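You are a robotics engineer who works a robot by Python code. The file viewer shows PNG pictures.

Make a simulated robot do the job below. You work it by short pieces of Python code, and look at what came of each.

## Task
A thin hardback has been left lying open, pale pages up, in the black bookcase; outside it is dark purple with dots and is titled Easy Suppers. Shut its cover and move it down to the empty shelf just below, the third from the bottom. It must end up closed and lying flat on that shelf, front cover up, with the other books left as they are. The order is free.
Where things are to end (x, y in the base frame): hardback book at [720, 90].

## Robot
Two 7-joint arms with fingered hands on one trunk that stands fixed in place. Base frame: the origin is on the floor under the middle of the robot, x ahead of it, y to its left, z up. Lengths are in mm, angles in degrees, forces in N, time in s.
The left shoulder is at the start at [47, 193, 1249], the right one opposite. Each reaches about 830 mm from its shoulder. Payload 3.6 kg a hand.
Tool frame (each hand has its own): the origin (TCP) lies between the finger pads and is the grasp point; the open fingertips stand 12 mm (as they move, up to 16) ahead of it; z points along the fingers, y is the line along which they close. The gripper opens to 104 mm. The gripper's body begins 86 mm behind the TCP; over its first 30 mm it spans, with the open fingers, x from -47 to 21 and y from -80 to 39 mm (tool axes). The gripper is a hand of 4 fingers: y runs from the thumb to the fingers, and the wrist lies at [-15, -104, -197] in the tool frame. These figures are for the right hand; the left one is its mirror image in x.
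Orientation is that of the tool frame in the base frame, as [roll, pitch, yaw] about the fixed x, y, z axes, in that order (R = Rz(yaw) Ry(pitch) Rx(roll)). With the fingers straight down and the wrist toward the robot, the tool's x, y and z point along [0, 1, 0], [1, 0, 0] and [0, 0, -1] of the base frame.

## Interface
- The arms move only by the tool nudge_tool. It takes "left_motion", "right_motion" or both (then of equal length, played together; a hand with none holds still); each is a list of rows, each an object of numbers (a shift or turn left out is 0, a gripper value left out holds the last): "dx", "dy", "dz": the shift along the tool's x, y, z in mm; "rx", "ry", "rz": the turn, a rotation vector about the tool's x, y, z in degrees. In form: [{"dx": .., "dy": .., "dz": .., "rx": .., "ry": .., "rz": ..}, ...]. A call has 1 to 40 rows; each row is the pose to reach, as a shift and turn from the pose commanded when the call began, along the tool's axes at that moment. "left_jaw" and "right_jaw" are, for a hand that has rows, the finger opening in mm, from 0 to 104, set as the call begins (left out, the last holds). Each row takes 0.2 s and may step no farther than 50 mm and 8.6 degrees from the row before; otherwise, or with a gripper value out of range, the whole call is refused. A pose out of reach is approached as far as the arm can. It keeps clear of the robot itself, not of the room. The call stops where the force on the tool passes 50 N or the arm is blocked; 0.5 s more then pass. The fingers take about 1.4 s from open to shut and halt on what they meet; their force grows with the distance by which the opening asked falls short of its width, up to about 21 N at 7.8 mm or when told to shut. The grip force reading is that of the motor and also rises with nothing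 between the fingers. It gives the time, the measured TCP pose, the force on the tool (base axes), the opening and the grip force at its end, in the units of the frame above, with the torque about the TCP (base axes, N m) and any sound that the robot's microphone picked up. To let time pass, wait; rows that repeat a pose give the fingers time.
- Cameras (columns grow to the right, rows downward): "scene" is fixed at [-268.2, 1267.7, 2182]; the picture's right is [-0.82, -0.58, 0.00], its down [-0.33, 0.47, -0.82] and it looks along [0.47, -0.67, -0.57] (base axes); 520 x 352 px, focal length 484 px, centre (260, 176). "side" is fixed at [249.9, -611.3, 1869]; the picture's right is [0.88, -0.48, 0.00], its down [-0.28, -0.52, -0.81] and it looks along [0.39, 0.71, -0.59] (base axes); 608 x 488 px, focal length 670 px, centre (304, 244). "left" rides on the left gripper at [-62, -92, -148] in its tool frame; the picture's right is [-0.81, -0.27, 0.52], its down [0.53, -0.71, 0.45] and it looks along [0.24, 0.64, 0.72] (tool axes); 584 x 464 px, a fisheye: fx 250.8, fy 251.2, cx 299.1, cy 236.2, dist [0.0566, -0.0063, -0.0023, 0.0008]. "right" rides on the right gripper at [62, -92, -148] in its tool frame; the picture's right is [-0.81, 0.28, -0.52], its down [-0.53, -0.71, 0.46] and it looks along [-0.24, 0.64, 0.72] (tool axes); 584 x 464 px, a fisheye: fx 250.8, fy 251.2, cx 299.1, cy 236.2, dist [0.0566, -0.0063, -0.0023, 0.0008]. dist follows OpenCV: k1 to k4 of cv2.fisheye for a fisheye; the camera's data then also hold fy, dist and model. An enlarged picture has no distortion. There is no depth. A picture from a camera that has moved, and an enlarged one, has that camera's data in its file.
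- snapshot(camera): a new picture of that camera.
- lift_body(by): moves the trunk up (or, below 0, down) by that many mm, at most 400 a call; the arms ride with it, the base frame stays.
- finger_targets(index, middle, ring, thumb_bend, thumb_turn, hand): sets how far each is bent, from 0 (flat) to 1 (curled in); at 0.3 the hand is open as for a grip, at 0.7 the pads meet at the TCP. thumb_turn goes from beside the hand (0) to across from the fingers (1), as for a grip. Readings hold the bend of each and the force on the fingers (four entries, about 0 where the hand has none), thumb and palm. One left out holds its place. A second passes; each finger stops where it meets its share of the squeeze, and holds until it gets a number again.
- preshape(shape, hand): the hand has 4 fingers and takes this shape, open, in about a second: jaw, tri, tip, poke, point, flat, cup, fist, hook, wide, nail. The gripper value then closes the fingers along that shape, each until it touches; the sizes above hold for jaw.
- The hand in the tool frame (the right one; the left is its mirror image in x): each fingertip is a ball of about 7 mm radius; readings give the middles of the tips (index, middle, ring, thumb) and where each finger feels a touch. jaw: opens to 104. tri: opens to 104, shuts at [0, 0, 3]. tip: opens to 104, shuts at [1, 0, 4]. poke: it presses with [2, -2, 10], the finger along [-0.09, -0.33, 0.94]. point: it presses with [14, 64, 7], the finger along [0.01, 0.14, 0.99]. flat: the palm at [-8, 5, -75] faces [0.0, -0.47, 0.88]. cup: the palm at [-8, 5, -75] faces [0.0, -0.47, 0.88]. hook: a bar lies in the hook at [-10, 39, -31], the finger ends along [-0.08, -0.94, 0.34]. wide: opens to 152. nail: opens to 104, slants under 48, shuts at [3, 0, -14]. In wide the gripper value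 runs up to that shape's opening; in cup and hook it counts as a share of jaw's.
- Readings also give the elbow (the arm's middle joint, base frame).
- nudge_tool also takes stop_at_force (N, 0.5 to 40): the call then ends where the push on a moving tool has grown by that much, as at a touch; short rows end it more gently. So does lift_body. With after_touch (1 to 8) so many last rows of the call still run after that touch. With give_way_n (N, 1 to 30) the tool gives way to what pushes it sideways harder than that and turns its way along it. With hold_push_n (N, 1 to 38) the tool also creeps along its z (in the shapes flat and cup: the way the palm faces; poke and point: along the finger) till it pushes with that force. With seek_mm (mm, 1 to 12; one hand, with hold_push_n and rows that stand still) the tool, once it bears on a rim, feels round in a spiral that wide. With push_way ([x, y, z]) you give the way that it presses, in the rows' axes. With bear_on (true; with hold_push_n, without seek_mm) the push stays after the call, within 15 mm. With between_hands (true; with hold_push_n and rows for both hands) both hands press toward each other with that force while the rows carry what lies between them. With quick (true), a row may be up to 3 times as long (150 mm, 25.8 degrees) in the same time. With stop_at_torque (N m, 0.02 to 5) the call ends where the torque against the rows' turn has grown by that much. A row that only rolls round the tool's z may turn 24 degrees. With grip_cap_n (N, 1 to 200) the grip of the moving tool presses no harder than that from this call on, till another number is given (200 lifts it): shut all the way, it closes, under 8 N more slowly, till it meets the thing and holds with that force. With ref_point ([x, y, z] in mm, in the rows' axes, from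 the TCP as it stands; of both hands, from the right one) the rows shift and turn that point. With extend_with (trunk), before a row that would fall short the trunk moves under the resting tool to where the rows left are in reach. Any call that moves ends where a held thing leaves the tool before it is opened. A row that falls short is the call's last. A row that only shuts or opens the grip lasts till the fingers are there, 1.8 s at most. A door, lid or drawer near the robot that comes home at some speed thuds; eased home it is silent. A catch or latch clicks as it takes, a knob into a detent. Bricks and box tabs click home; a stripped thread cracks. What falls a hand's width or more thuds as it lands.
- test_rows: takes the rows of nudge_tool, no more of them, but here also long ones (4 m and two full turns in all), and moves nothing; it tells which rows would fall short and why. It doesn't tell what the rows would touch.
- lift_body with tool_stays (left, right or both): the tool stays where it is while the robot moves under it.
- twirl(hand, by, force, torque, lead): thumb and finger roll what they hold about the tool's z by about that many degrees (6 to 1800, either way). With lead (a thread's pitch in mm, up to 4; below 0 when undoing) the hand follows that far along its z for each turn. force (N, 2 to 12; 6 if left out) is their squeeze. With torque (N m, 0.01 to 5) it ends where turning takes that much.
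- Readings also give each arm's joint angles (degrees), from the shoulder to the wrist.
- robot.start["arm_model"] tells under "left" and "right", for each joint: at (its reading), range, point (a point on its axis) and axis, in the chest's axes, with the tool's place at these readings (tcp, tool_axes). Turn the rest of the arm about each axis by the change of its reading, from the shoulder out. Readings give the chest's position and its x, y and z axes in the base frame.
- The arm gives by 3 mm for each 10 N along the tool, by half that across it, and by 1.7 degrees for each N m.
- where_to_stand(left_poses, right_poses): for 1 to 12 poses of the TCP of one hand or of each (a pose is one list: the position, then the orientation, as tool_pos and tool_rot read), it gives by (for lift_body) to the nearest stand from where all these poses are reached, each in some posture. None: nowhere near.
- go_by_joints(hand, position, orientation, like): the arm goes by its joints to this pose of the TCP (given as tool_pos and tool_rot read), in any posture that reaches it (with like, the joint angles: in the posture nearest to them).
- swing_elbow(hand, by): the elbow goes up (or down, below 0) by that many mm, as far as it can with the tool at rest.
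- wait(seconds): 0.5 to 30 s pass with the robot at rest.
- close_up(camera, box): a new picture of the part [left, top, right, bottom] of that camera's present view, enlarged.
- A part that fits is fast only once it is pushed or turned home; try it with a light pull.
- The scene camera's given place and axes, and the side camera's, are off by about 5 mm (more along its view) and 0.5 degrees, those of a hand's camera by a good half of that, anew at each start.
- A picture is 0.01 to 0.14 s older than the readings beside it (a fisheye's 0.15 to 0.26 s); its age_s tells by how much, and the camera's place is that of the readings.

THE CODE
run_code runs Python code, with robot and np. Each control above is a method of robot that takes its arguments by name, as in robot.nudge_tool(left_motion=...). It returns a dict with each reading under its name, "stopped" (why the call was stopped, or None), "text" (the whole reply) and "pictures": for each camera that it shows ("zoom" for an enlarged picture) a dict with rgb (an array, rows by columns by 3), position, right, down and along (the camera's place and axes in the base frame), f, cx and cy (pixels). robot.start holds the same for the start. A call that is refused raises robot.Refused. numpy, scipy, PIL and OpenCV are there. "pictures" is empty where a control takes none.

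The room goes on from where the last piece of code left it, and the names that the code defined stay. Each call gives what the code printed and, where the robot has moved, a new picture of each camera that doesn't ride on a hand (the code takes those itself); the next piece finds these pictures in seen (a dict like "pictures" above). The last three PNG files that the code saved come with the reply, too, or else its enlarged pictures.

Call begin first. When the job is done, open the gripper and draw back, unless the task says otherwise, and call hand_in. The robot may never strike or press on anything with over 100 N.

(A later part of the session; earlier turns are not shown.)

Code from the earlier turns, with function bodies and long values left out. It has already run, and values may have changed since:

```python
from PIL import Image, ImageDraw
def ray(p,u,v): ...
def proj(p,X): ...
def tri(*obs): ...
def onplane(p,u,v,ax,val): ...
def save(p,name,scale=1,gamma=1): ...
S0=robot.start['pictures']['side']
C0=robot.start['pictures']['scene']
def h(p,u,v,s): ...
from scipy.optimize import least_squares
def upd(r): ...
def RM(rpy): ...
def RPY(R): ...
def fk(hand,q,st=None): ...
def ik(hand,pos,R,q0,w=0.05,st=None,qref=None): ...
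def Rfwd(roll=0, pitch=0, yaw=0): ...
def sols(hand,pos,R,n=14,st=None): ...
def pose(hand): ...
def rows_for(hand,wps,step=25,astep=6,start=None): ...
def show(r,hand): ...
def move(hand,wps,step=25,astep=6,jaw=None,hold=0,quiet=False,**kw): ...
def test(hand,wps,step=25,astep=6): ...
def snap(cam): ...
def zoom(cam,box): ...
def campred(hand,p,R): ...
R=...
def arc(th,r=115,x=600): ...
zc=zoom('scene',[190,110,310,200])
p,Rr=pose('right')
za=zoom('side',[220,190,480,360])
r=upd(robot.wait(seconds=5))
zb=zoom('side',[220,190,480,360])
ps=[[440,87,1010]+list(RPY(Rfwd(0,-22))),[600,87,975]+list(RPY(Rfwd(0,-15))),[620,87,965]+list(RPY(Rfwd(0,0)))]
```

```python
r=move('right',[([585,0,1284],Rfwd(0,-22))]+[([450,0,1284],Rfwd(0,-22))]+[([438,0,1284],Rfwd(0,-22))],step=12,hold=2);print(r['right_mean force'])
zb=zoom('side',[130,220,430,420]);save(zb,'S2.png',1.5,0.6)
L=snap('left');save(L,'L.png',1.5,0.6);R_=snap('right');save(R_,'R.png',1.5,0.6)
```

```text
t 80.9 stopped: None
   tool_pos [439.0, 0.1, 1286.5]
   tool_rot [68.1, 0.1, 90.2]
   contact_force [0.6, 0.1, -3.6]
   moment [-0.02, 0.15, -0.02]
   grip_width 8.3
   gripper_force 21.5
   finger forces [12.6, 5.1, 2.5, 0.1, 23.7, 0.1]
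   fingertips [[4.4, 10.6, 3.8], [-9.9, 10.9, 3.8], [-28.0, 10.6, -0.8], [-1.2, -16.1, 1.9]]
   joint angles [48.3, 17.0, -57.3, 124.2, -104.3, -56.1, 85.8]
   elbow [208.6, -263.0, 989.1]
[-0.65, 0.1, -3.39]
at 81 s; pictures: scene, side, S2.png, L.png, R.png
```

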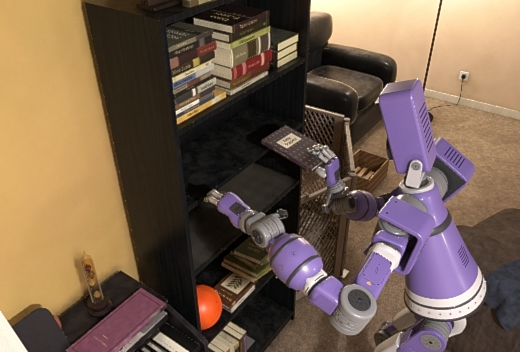

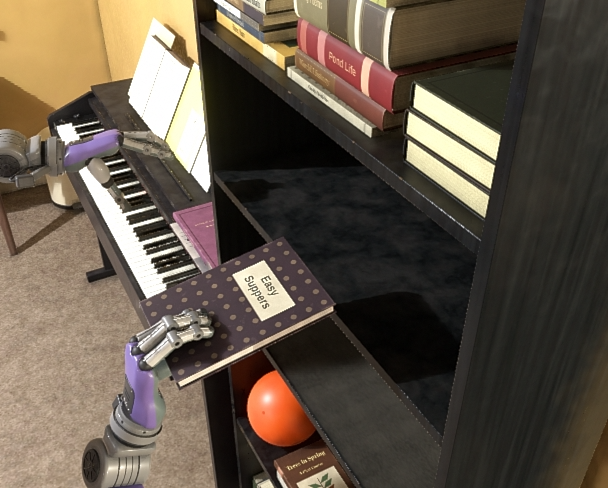

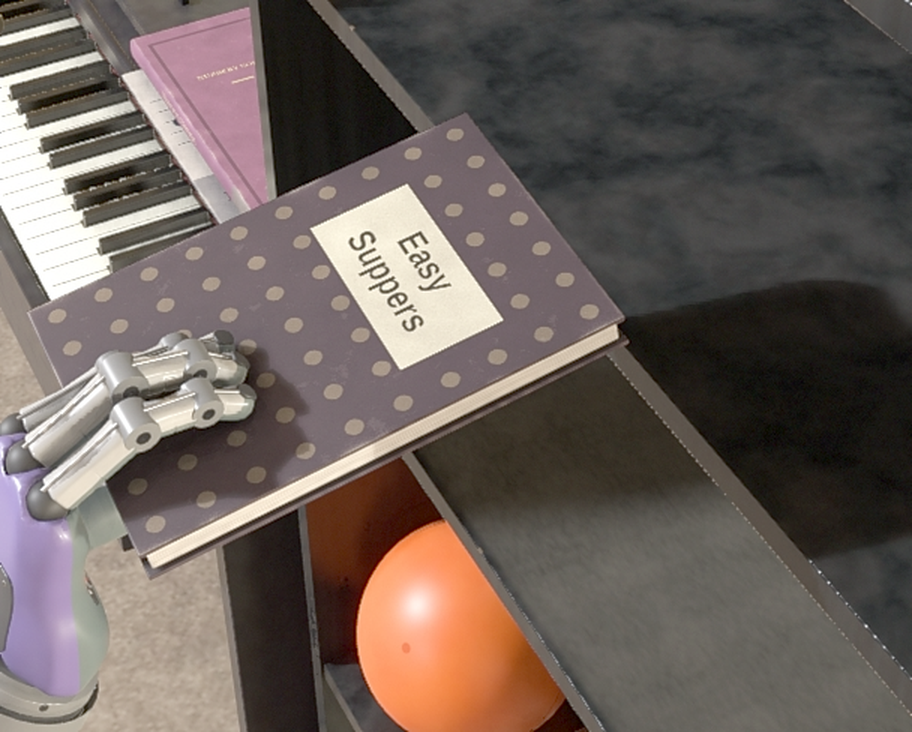

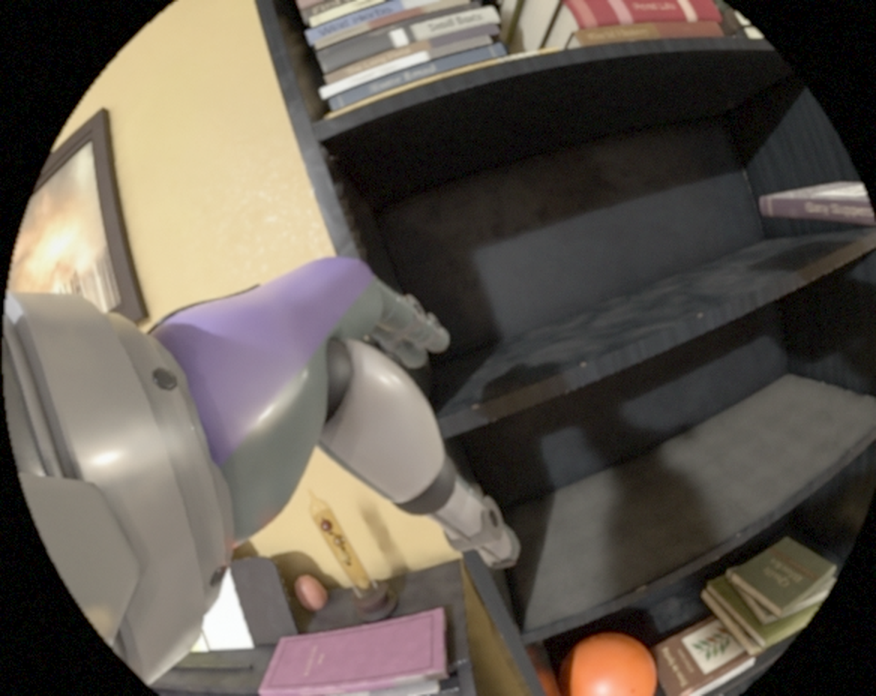

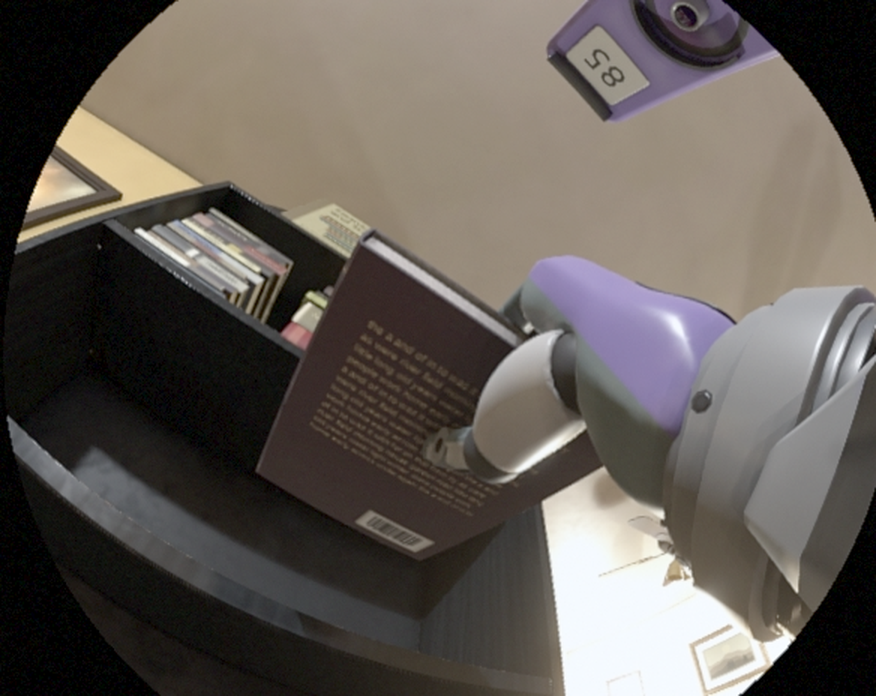

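```python
BL,BW,BT=211,147,17
def corners(c,Rb,top=True):
    zz=BT/2 if top else -BT/2
    return [c+Rb@np.array(v) for v in([-BL/2,BW/2,zz],[BL/2,BW/2,zz],[BL/2,-BW/2,zz],[-BL/2,-BW/2,zz])]
def fitbook(obs,c0):
    # obs: (pic,idx,top,u,v)
    def f(x):
        Rb=RM(x[3:]);return np.concatenate([(proj(p,corners(x[:3],Rb,t)[i])-[u,v])*np.linalg.norm(x[:3]-p['position'])/p['f'] for p,i,t,u,v in obs])
    s=least_squares(f,np.r_[c0,0,0,0]);return s.x,s.fun
ob=[(zb,i,True,u/1.5,v/1.5) for i,(u,v) in enumerate([(29,313),(467,113),(625,319),(140,557)])]
ob+=[(R_,0,False,362/1.5,242/1.5),(R_,1,False,257/1.5,472/1.5),(R_,2,False,421/1.5,560/1.5),(L,1,True,760/1.5,198/1.5)]
x,res=fitbook(ob,[480,5,1290]);print(x,res);cs=np.array(corners(x[:3],RM(x[3:])));print(cs)
if cs[:,0].max()<600:
    r=upd(robot.lift_body(by=-110,stop_at_force=8));show(r,'right');print(r['left_tool_pos'],r['left_elbow'],r['chest position'],r['chest axes'])
```

```text
[ 481.9    0.8 1295.1    3.3  -10.3   -1.7] [ 0.7 -0.1 -1.4  1.1 -1.8 -0.6  1.1 -1.4 -0.2  0.4 -0.4  1.3 -0.1  1.9
  1.1 -1.9]
[[ 378.    76.9 1288.7]
 [ 585.5   70.6 1326.6]
 [ 582.6  -76.1 1318.3]
 [ 375.2  -69.9 1280.4]]
t 88.3 stopped: None
   tool_pos [439.4, 0.3, 1176.6]
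   tool_rot [68.0, 0.1, 90.3]
   contact_force [-0.4, -0.7, -3.8]
   moment [-0.03, 0.16, 0.03]
   grip_width 8.5
   gripper_force 20.8
   finger forces [13.9, 4.4, 2.0, 0.1, 23.8, 0.0]
   fingertips [[3.8, 11.0, 4.3], [-11.6, 10.9, 3.7], [-27.9, 10.9, 0.2], [-1.2, -16.1, 1.9]]
   joint angles [50.1, 12.2, -52.5, 129.7, -109.6, -47.2, 83.6]
   elbow [196.5, -233.6, 846.6]
[490.1, 400.5, 1159.8] [6.5, 495.9, 1171.4] [59.6, 0.5, 1142.6] [[0.8596, 0.0, -0.5109], [0.0, 1.0, 0.0001], [0.5109, 0.0, 0.8596]]
at 88 s; pictures: scene, side
```

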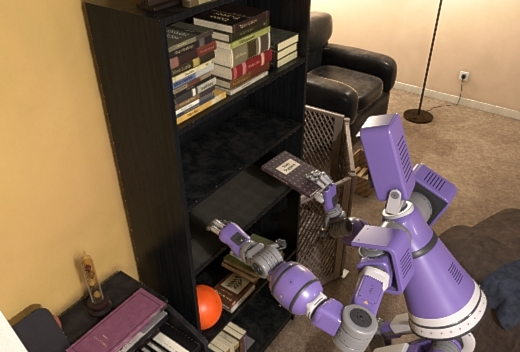

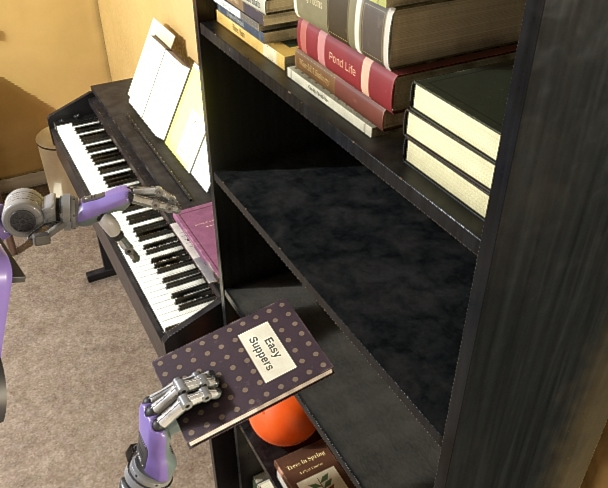

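```python
r=move('right',[([440,50,1110],Rfwd(0,-22)),([500,88,1100],Rfwd(-1.5,-22,1))],step=12,hold=1)
r=upd(robot.lift_body(by=-90,stop_at_force=8));show(r,'right');print(r['left_tool_pos'],r['left_elbow'],r['chest position'],r['chest axes'])
zb=zoom('side',[130,300,430,488]);save(zb,'S2.png',1.5,0.6)
L=snap('left');save(L,'L.png',1.5,0.6);R_=snap('right');save(R_,'R.png',1.5,0.6)
```

```text
t 91.5 stopped: None
   tool_pos [500.3, 88.6, 1099.5]
   tool_rot [67.8, 1.2, 90.2]
   contact_force [-0.6, -0.7, -4.1]
   moment [0.01, 0.16, 0.0]
   grip_width 8.7
   gripper_force 21.2
   finger forces [14.1, 4.2, 1.8, 0.1, 23.7, 0.0]
   fingertips [[3.8, 11.0, 4.3], [-11.6, 10.9, 3.7], [-27.4, 11.1, -0.9], [-1.2, -16.1, 1.9]]
   joint angles [57.8, 2.9, -60.6, 99.2, -121.6, -60.6, 100.0]
   elbow [232.4, -183.0, 860.3]
t 97.6 stopped: None
   tool_pos [500.1, 87.8, 1009.1]
   tool_rot [67.8, 1.2, 90.2]
   contact_force [-0.1, 0.3, -3.7]
   moment [0.0, 0.2, 0.01]
   grip_width 8.7
   gripper_force 21.0
   finger forces [14.0, 4.4, 2.1, 0.1, 23.9, 0.0]
   fingertips [[3.8, 11.0, 4.3], [-11.6, 10.9, 3.7], [-27.2, 10.4, 0.1], [-1.2, -16.1, 1.9]]
   joint angles [63.6, 4.9, -64.9, 100.7, -119.2, -64.4, 97.3]
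   elbow [246.5, -191.6, 778.6]
[490.0, 401.5, 1070.8] [4.6, 494.4, 1075.6] [75.1, -0.8, 1060.7] [[0.8154, 0.0, -0.5789], [0.0, 1.0, 0.0], [0.5789, 0.0, 0.8154]]
at 98 s; pictures: scene, side, S2.png, L.png, R.png
```

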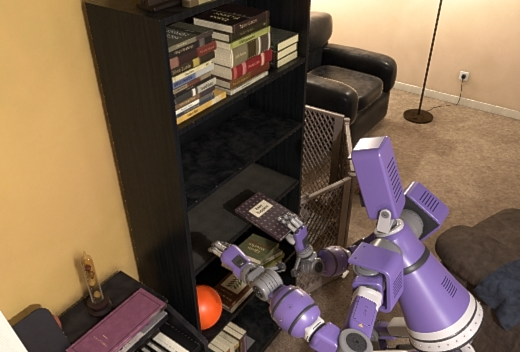

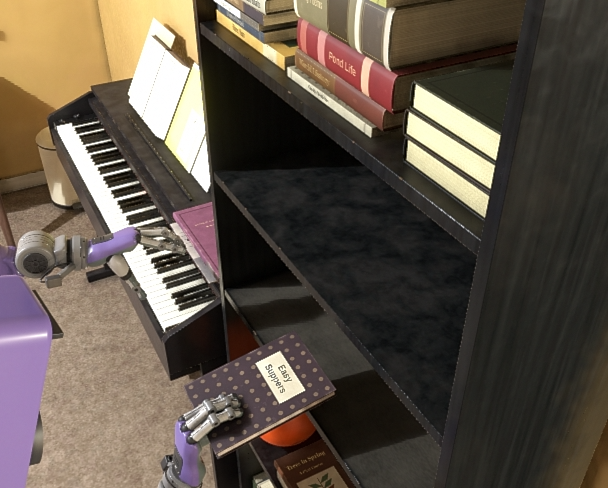

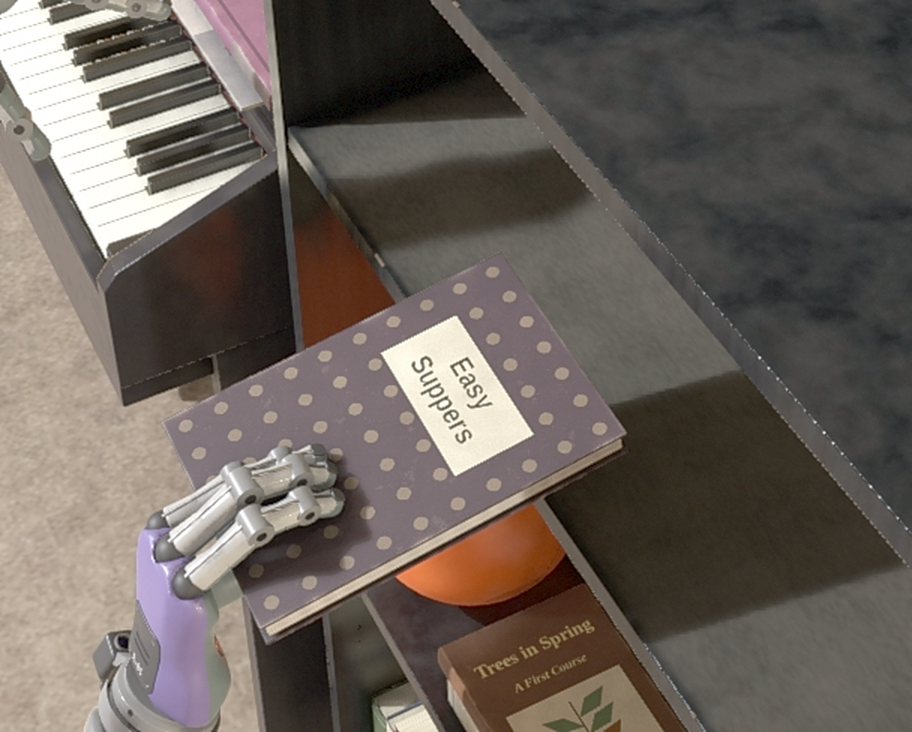

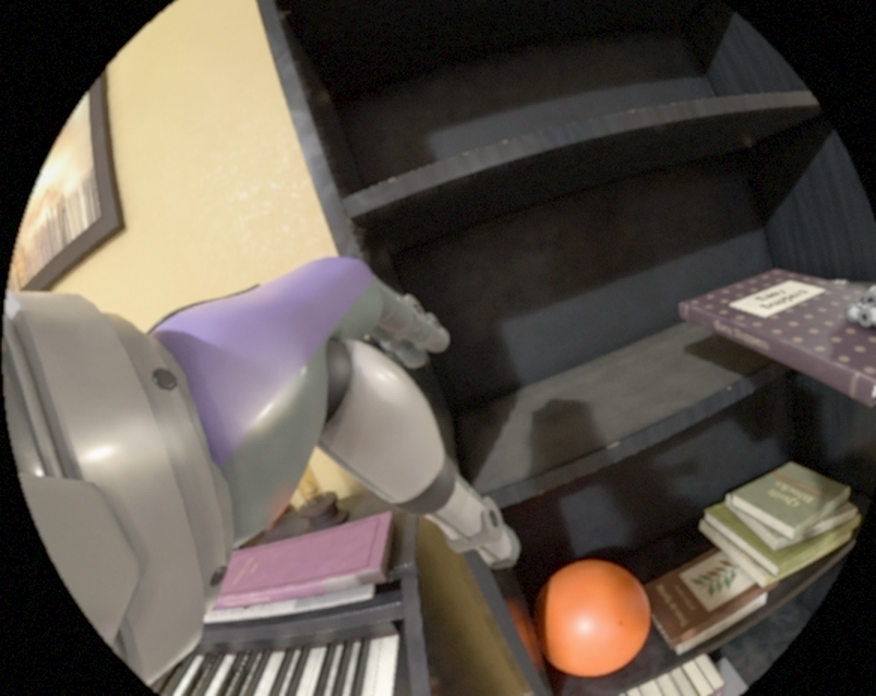

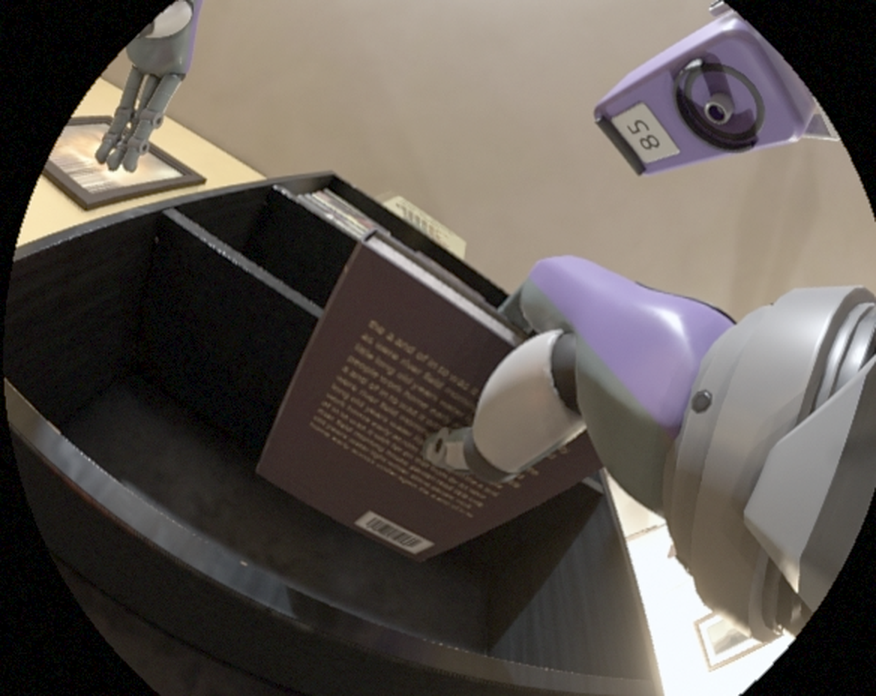

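```python
print('mark',tri(h(L,614,447,1.5),h(R_,243,564,1.5)),tri(h(L,614,447,1.5),h(R_,243,564,1.5),h(zb,379,260,1.5)))
ob=[(zb,i,True,u/1.5,v/1.5) for i,(u,v) in enumerate([(163,424),(502,254),(626,432),(260,628)])]
ob+=[(R_,0,False,362/1.5,242/1.5),(R_,1,False,257/1.5,472/1.5),(R_,2,False,421/1.5,560/1.5),(L,1,True,680/1.5,305/1.5),(L,2,True,776/1.5,269/1.5)]
x,res=fitbook(ob,[540,90,1020]);print(x,res);print(np.array(corners(x[:3],RM(x[3:]),False)))
p,Rr=pose('right');cT=Rr.T@(x[:3]-p);RbT=Rr.T@RM(x[3:]);print('book in tool',cT)
Rlevel=RbT.T;print('tool rpy for level book',RPY(Rlevel),'book centre offset',Rlevel@cT)
for u,v in[(500,492),(700,408),(740,385)]: print(onplane(L,u/1.5,v/1.5,0,622))
print('back wall',onplane(L,600/1.5,361/1.5,2,958),onplane(L,500/1.5,399/1.5,2,958))
```

```text
mark (array([653.2, 201.5, 942.6]), [68.0, 68.0]) (array([618.9, 221.9, 960.1]), [58.8, 84.2, 37.8])
[ 543.5   88.4 1017.4    1.9  -10.2   -1.3] [ 0.2 -0.4 -2.2  0.8 -1.8  0.2  0.7 -0.9 -0.1  0.5 -1.8  1.9 -1.2  2.5
  1.2 -2.4  0.1 -1.5]
[[ 442.4  164.4  992.7]
 [ 650.1  159.7 1030. ]
 [ 647.6   12.8 1025.3]
 [ 439.9   17.5  988. ]]
book in tool [ 0.2 -8.7 43.3]
tool rpy for level book [78.   2.8 91.7] book centre offset [44.2  1.6  0.4]
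[622.  394.1 948.2]
[622.  179.6 945.5]
[622.  123.4 947.4]
back wall [855.1 187.4 958. ] [861.1 352.9 958. ]
at 98 s; pictures: none, as the robot has not moved
```

```python
zl3=zoom('left',[330,220,520,360]);zr4=zoom('right',[20,280,240,440])
def overlay(p,name,lines,scale=1.5,gamma=0.5):
    a=(((p['rgb']/255.)**gamma)*255).astype(np.uint8);im=Image.fromarray(a).resize((int(a.shape[1]*scale),int(a.shape[0]*scale)),Image.LANCZOS);d=ImageDraw.Draw(im)
    for P,col in lines:
        for X in P:
            u,v=proj(p,X)*scale;d.ellipse([u-2,v-2,u+2,v+2],fill=col)
    im.save(name)
ln=[([[622,y,955] for y in range(-200,430,25)],'red')]
overlay(zl3,'a.png',ln);overlay(zr4,'b.png',ln)
```

```text
at 98 s; pictures: a.png, b.png
```

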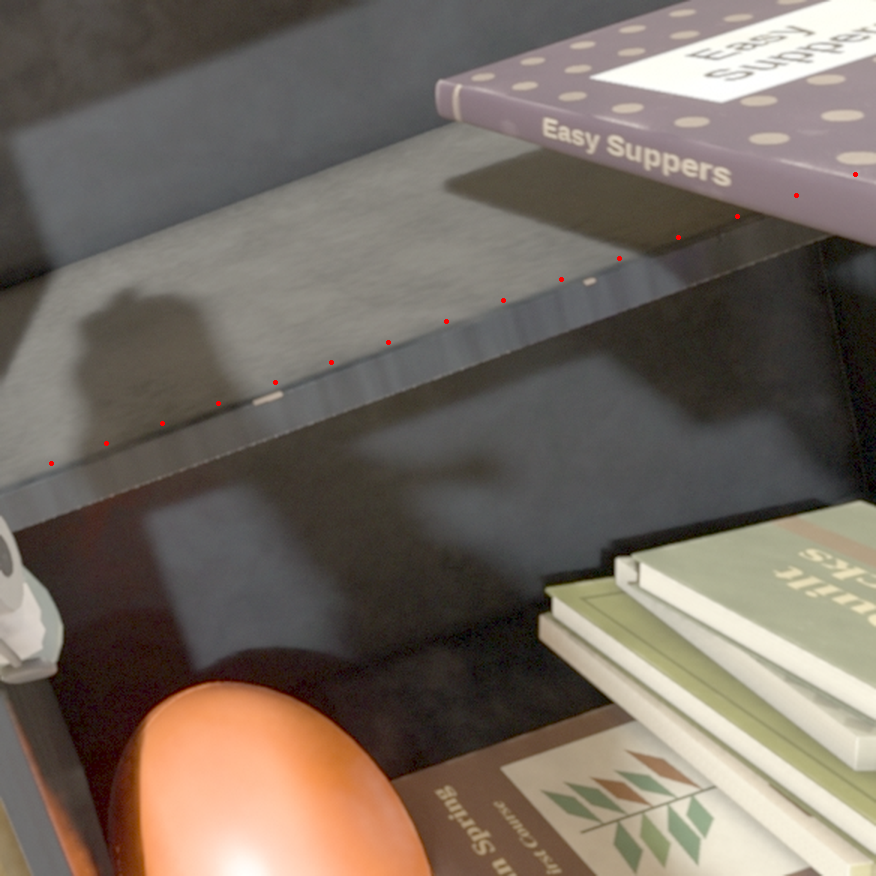

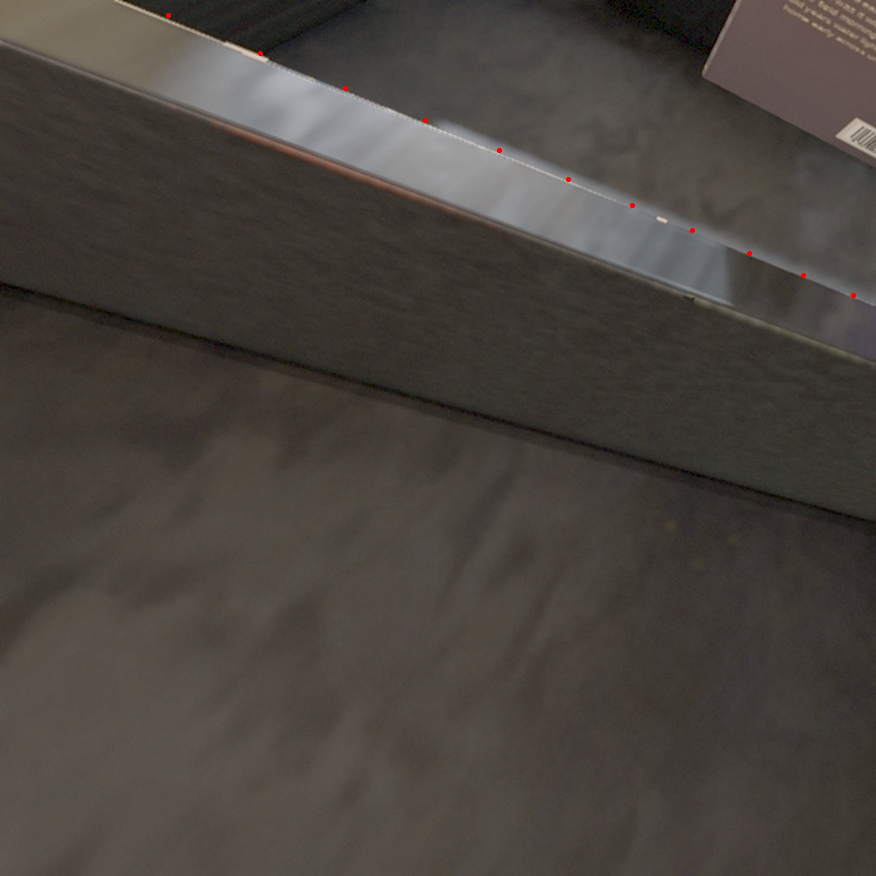

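```python
Rl=RM([77.5,2.3,91.5])
test('right',[([560,88,1005],Rfwd(-1.5,-18,1)),([598,88,985],Rl),([598,88,958],Rl)],step=10,astep=2)
r=move('right',[([560,88,1005],Rfwd(-1.5,-18,1)),([598,88,980],Rl)],step=10,astep=2,hold=2);print(r['right_mean force'])
save(zoom('left',[400,170,584,310]),'L.png',1.4,0.5);save(zoom('right',[120,130,440,420]),'R.png',1.4,0.5)
```

```text
every row is in reach
right fingertips at the last pose, as now bent (base frame): [[599.0, 92.0, 969.0], [599.0, 78.0, 969.0], [596.0, 61.0, 970.0], [604.0, 87.0, 943.0]]
t 100.5 stopped: None
   tool_pos [598.4, 89.0, 980.0]
   tool_rot [77.9, 2.6, 91.4]
   contact_force [0.4, 1.4, -3.2]
   moment [-0.01, 0.14, -0.02]
   grip_width 8.7
   gripper_force 21.0
   finger forces [14.0, 4.3, 2.0, 0.1, 23.9, 0.1]
   fingertips [[2.8, 10.5, 4.0], [-11.6, 10.9, 3.7], [-27.2, 10.4, 0.1], [-1.2, -16.1, 1.9]]
   joint angles [69.1, 2.5, -59.1, 87.7, -109.7, -58.9, 103.6]
   elbow [278.9, -181.9, 799.7]
[0.6, -0.28, -3.33]
at 101 s; pictures: scene, side, L.png, R.png
```

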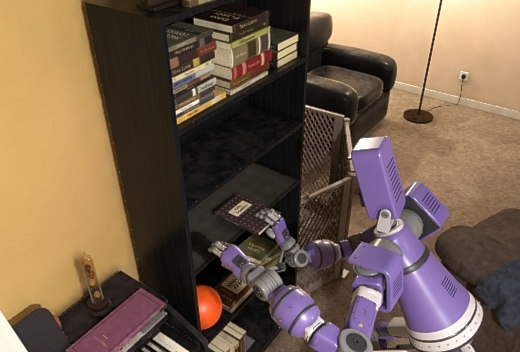

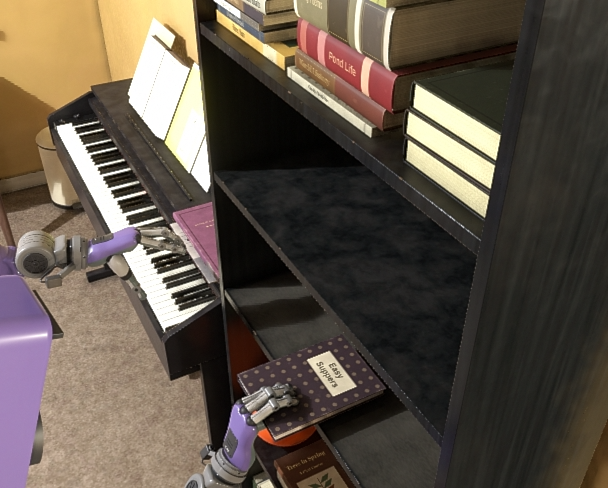

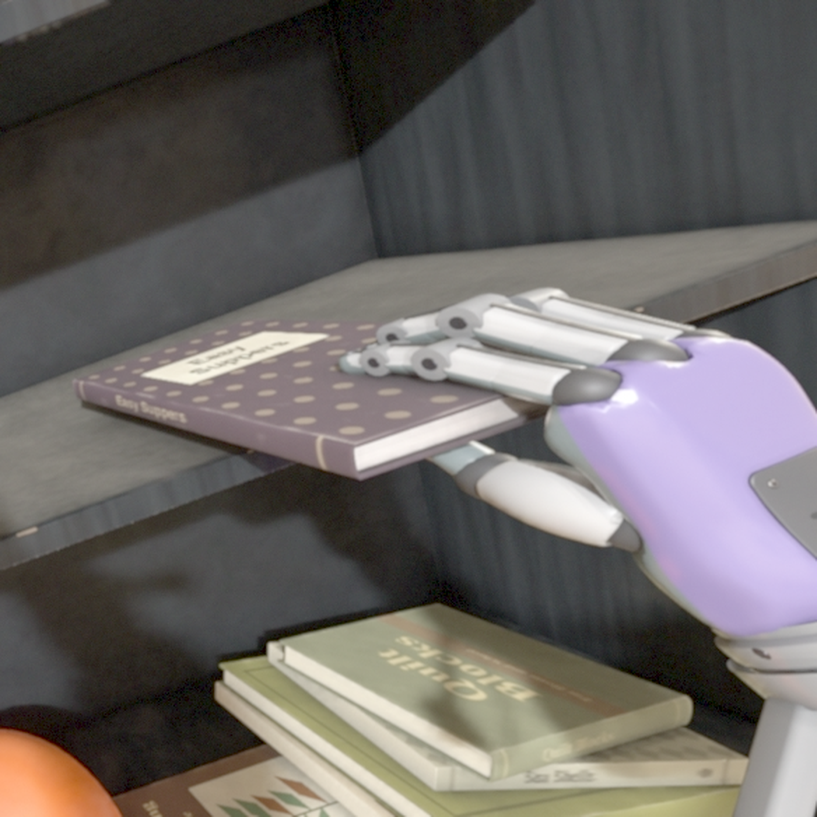

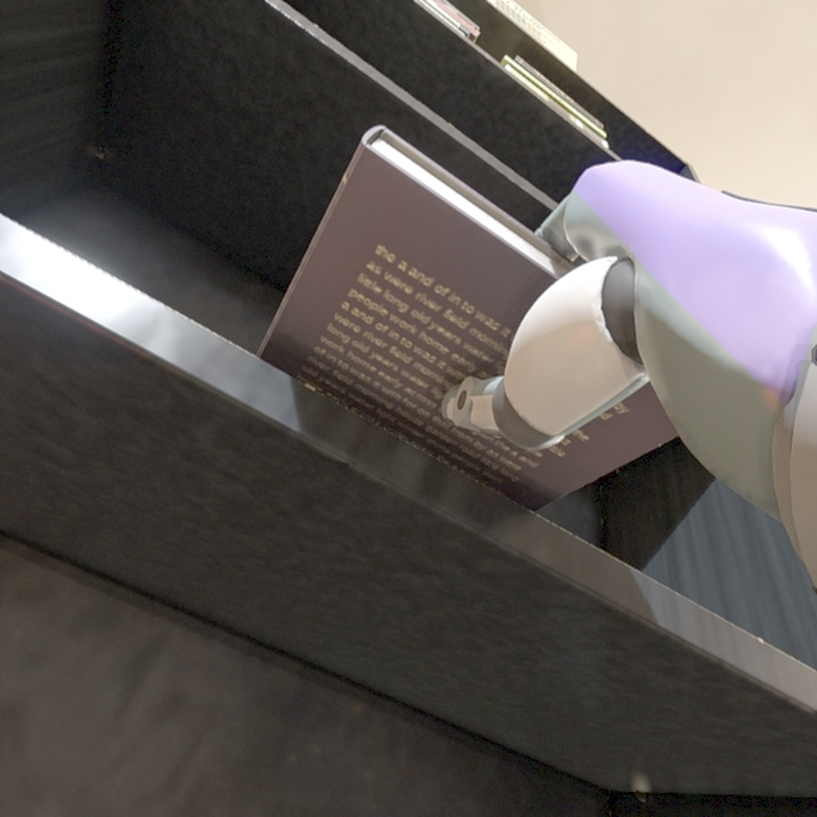

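```python
p,Rr=pose('right')
r=move('right',[([p[0],p[1],955],Rr)],step=1.5,stop_at_force=3)
r=upd(robot.wait(seconds=0.6));show(r,'right');print(r.get('right_mean force'))
save(zoom('left',[400,170,584,310]),'L.png',1.4,0.5);save(zoom('right',[120,130,440,420]),'R.png',1.4,0.5);save(zoom('side',[220,320,420,470]),'S.png',1.4,0.5)
```

```text
t 104.2 stopped: stopped in row 16 (right hand): the force on the tool changed by as much as was asked; the commanded pose now lies on the row's line, as far along as the tool got
   tool_pos [597.0, 89.4, 960.5]
   tool_rot [77.8, 2.6, 91.4]
   contact_force [-0.3, -0.7, -2.0]
   moment [-0.02, 0.14, 0.0]
   grip_width 8.8
   gripper_force 20.7
   finger forces [13.8, 4.4, 2.5, 0.0, 22.5, 0.0]
   fingertips [[3.4, 11.0, 4.2], [-11.6, 10.9, 3.7], [-27.2, 10.4, 0.1], [-1.2, -16.1, 1.9]]
   joint angles [68.7, 2.6, -60.4, 84.8, -111.4, -61.3, 106.5]
   elbow [273.6, -180.6, 794.3]
t 104.8 stopped: None
   tool_pos [597.0, 89.5, 960.5]
   tool_rot [77.8, 2.6, 91.5]
   contact_force [0.0, -0.2, -2.4]
   moment [-0.02, 0.12, 0.03]
   grip_width 8.8
   gripper_force 21.1
   finger forces [13.6, 4.3, 2.5, 0.1, 22.7, 0.0]
   fingertips [[3.4, 11.0, 4.2], [-11.6, 10.9, 3.7], [-27.2, 10.4, 0.1], [-1.2, -16.1, 1.9]]
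   joint angles [68.7, 2.6, -60.4, 84.8, -111.4, -61.3, 106.5]
   elbow [273.6, -180.6, 794.3]
[-0.14, 0.35, -2.45]
at 105 s; pictures: scene, side, L.png, R.png, S.png
```

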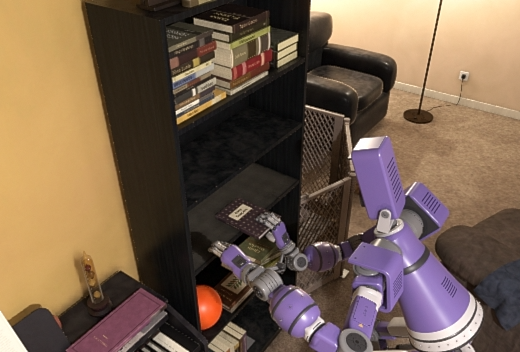

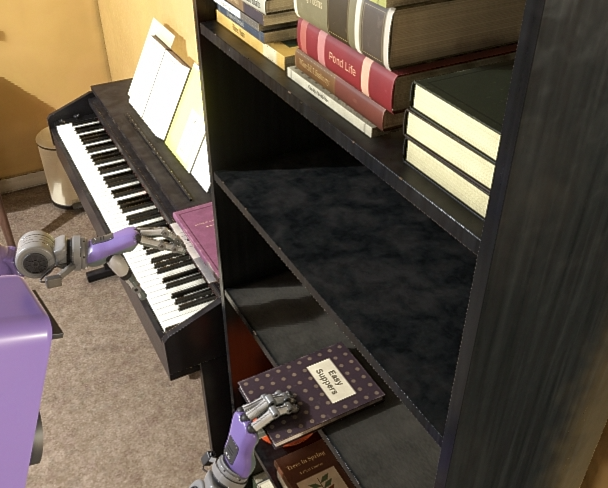

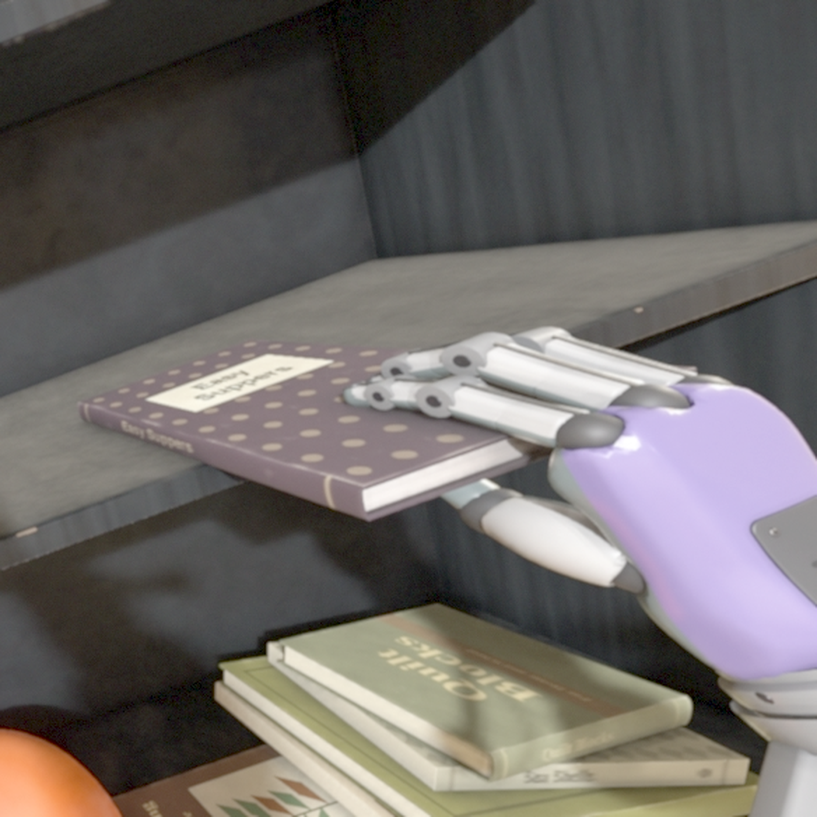

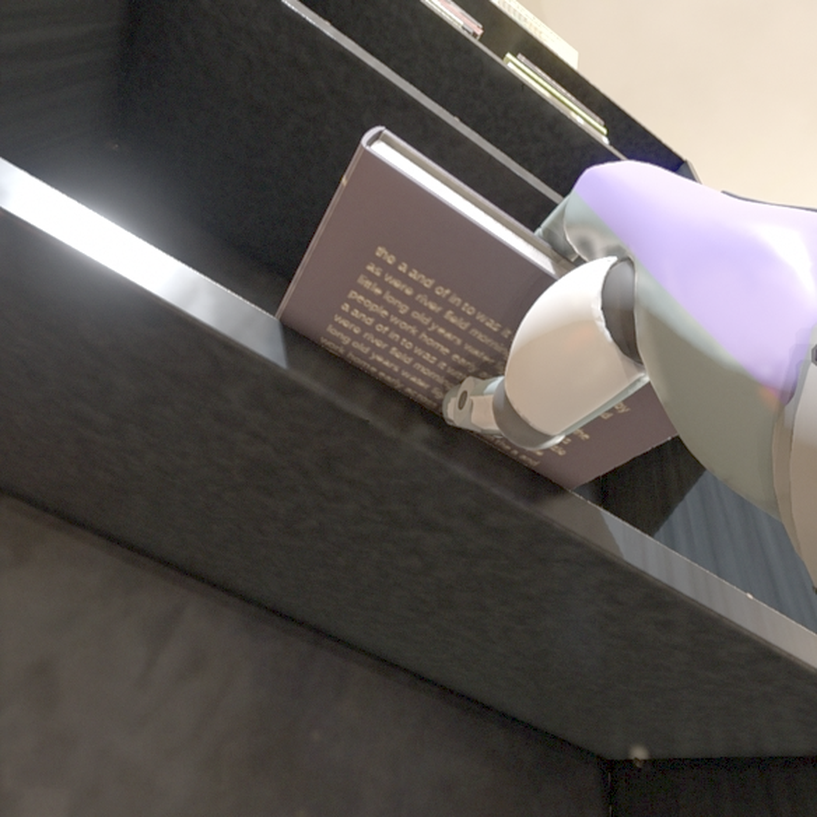

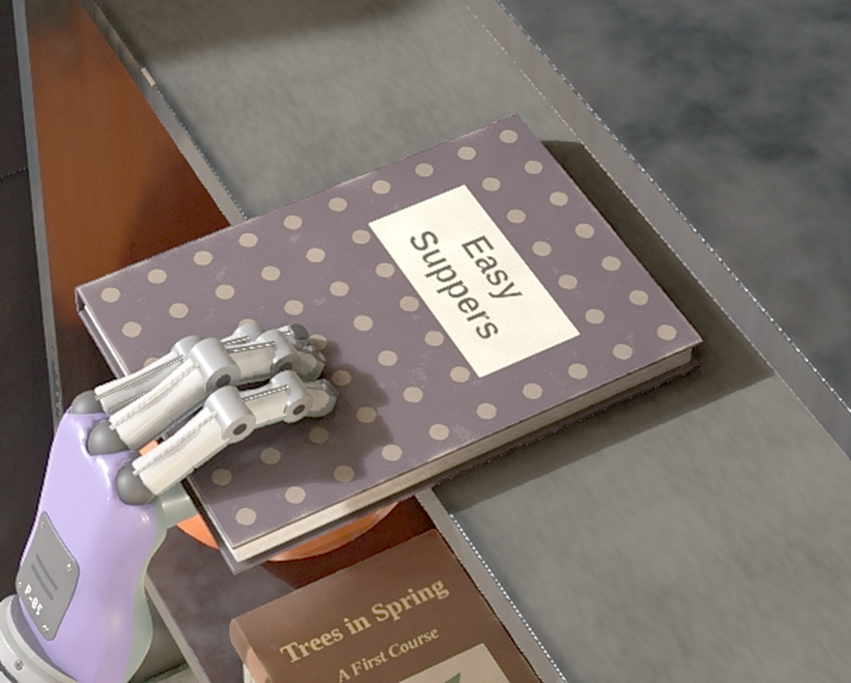

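```python
r=upd(robot.nudge_tool(right_motion=[dict(dx=0)]*4,right_jaw=42));print(r['stopped'],r['right_mean force'],r['text'][-80:])
r=move('right',[([575,89,961],RM([82,1,90.5])),([552,89,961],Rfwd(0,0))],step=6,astep=2,hold=1)
zs3=zoom('side',[220,320,420,470]);save(zs3,'S.png',1.4,0.5)
zl4=zoom('left',[400,170,584,310]);save(zl4,'L.png',1.4,0.5);zr5=zoom('right',[160,170,440,420]);save(zr5,'R.png',1.4,0.5)
```

```text
None [-0.01, -0.05, -0.29] .7]
chest axes: [[0.8155, 0.0, -0.5787], [0.0, 1.0, 0.0], [0.5787, 0.0, 0.8155]]
t 108.8 stopped: None
   tool_pos [553.2, 87.7, 960.5]
   tool_rot [90.2, -0.3, 90.3]
   contact_force [-0.1, -0.5, 0.0]
   moment [0.0, 0.02, 0.02]
   grip_width 42.4
   gripper_force 0.0
   finger forces [0.0, 0.0, 0.0, 0.1, 0.0, 0.1]
   fingertips [[5.9, 27.3, 4.6], [-10.4, 28.0, 3.7], [-27.1, 27.1, 0.1], [0.1, -29.1, 3.3]]
   joint angles [57.4, 0.0, -56.9, 102.6, -99.3, -55.2, 85.1]
   elbow [221.2, -167.2, 769.5]
at 109 s; pictures: scene, side, S.png, L.png, R.png
```

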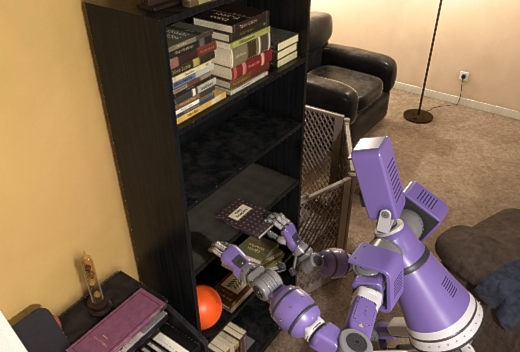

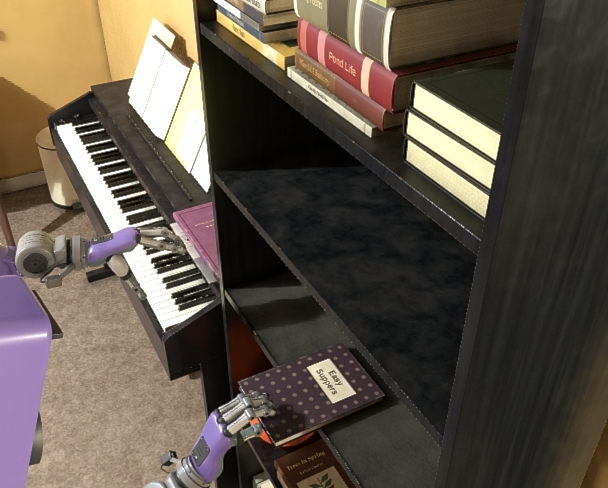

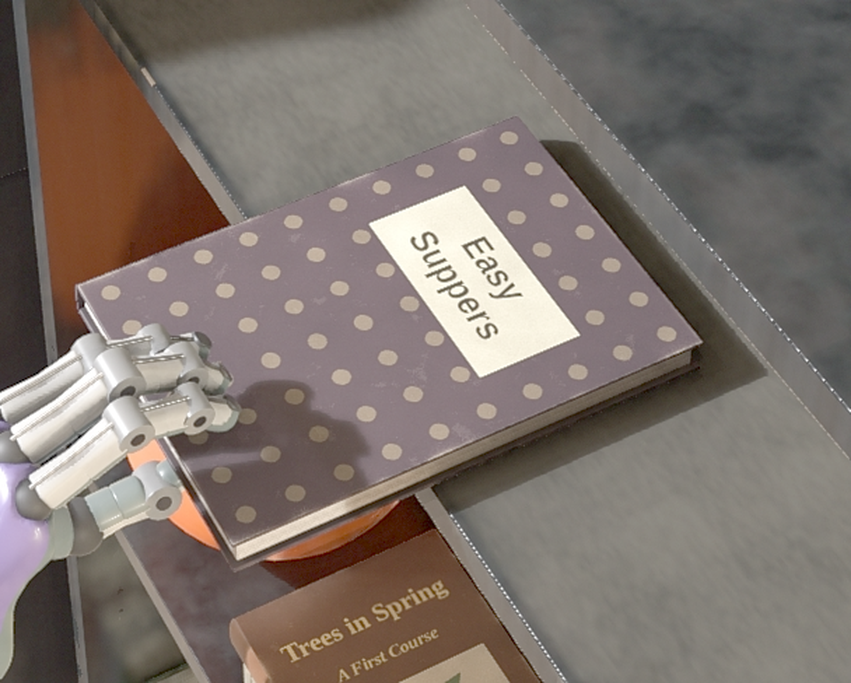

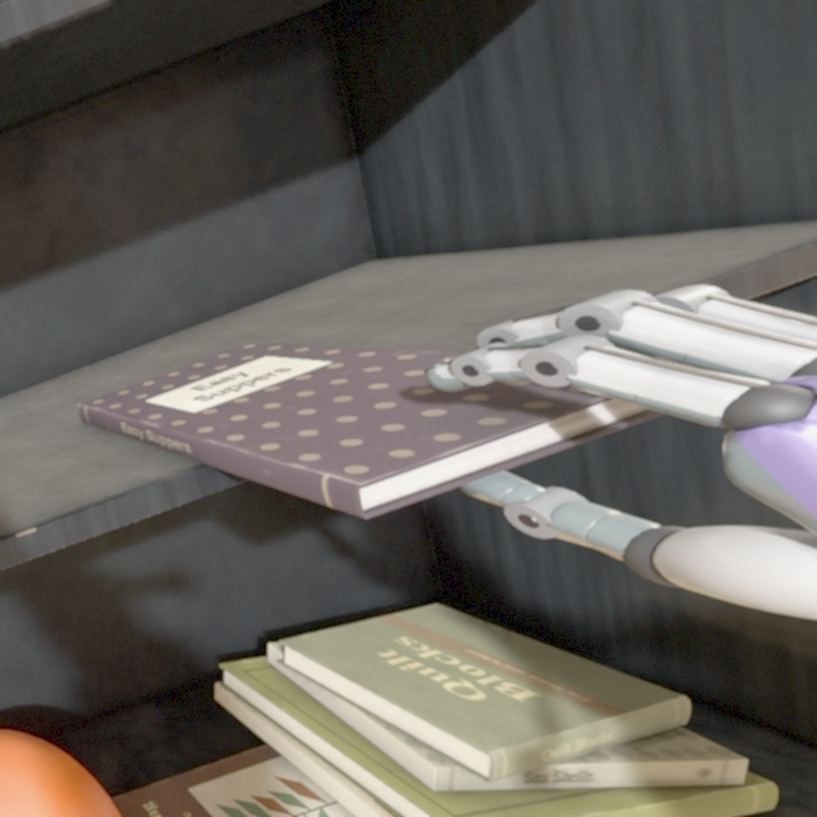

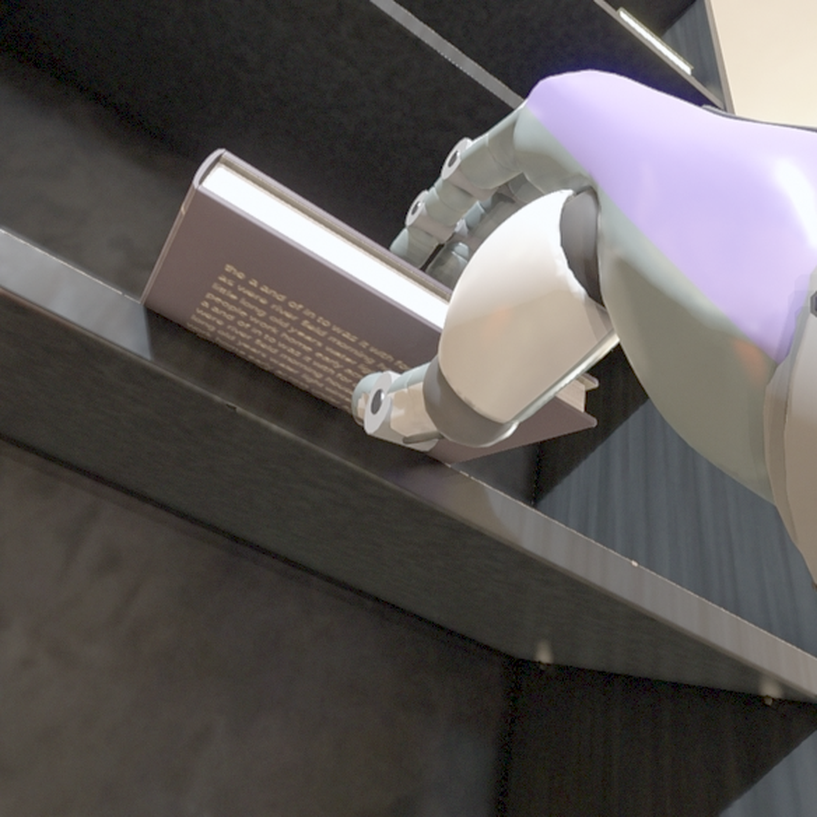

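```python
ob=[(zs3,i,True,u/1.4,v/1.4) for i,(u,v) in enumerate([(76,286),(519,115),(703,343),(229,547)])]
ob+=[(zl4,0,True,361/1.4,486/1.4),(zl4,1,True,80/1.4,404/1.4),(zr5,0,True,223/1.4,149/1.4),(zr5,3,False,597/1.4,425/1.4),(zr5,3,True,599/1.4,383/1.4)]
x,res=fitbook(ob,[640,90,960]);print(x,res)
r=upd(robot.nudge_tool(right_motion=[dict(dx=0)]*3,right_jaw=0,grip_cap_n=12));print(r['right_touch'],r['right_mean force'])
r=upd(robot.nudge_tool(right_motion=[dict(dz=4.6*i) for i in range(1,11)],stop_at_force=7));show(r,'right')
r=upd(robot.nudge_tool(right_motion=[dict(dx=0)]*4,right_jaw=44))
r=move('right',[([545,89,961],Rfwd(0,0))],step=8,hold=1,quiet=True)
zs3=zoom('side',[220,320,420,470]);save(zs3,'S.png',1.4,0.5)
zl4=zoom('left',[400,170,584,310]);save(zl4,'L.png',1.4,0.5);zr5=zoom('right',[160,170,440,420]);save(zr5,'R.png',1.4,0.5)
```

```text
[640.8  89.8 961.8  -1.1   0.   -0.6] [-0.5  0.3 -3.3  2.  -4.  -1.2 -0.4 -3.  -0.2 -3.5  1.5 -1.3 -2.1  3.5
  0.4  2.2  0.2 -0.1]
[[6.1, 6.5, 4.5], [-11.0, 6.1, 3.6], [-28.0, 6.3, 0.5], [-0.5, -10.8, 2.7]] [-0.18, 0.09, 0.49]
t 113.5 stopped: None
   tool_pos [596.8, 86.8, 962.2]
   tool_rot [90.1, -0.1, 90.0]
   contact_force [-2.9, -0.6, 3.8]
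   moment [-0.14, 0.0, -0.05]
   grip_width 11.4
   gripper_force 12.5
   finger forces [5.7, 5.8, 2.8, 0.0, 11.3, 0.0]
   fingertips [[6.6, 10.6, 4.0], [-10.6, 11.0, 3.0], [-28.7, 11.5, -0.6], [-0.1, -15.7, 2.6]]
   joint angles [62.8, -1.2, -54.2, 94.4, -98.5, -53.8, 90.3]
   elbow [248.2, -163.5, 783.0]
at 118 s; pictures: scene, side, S.png, L.png, R.png
```

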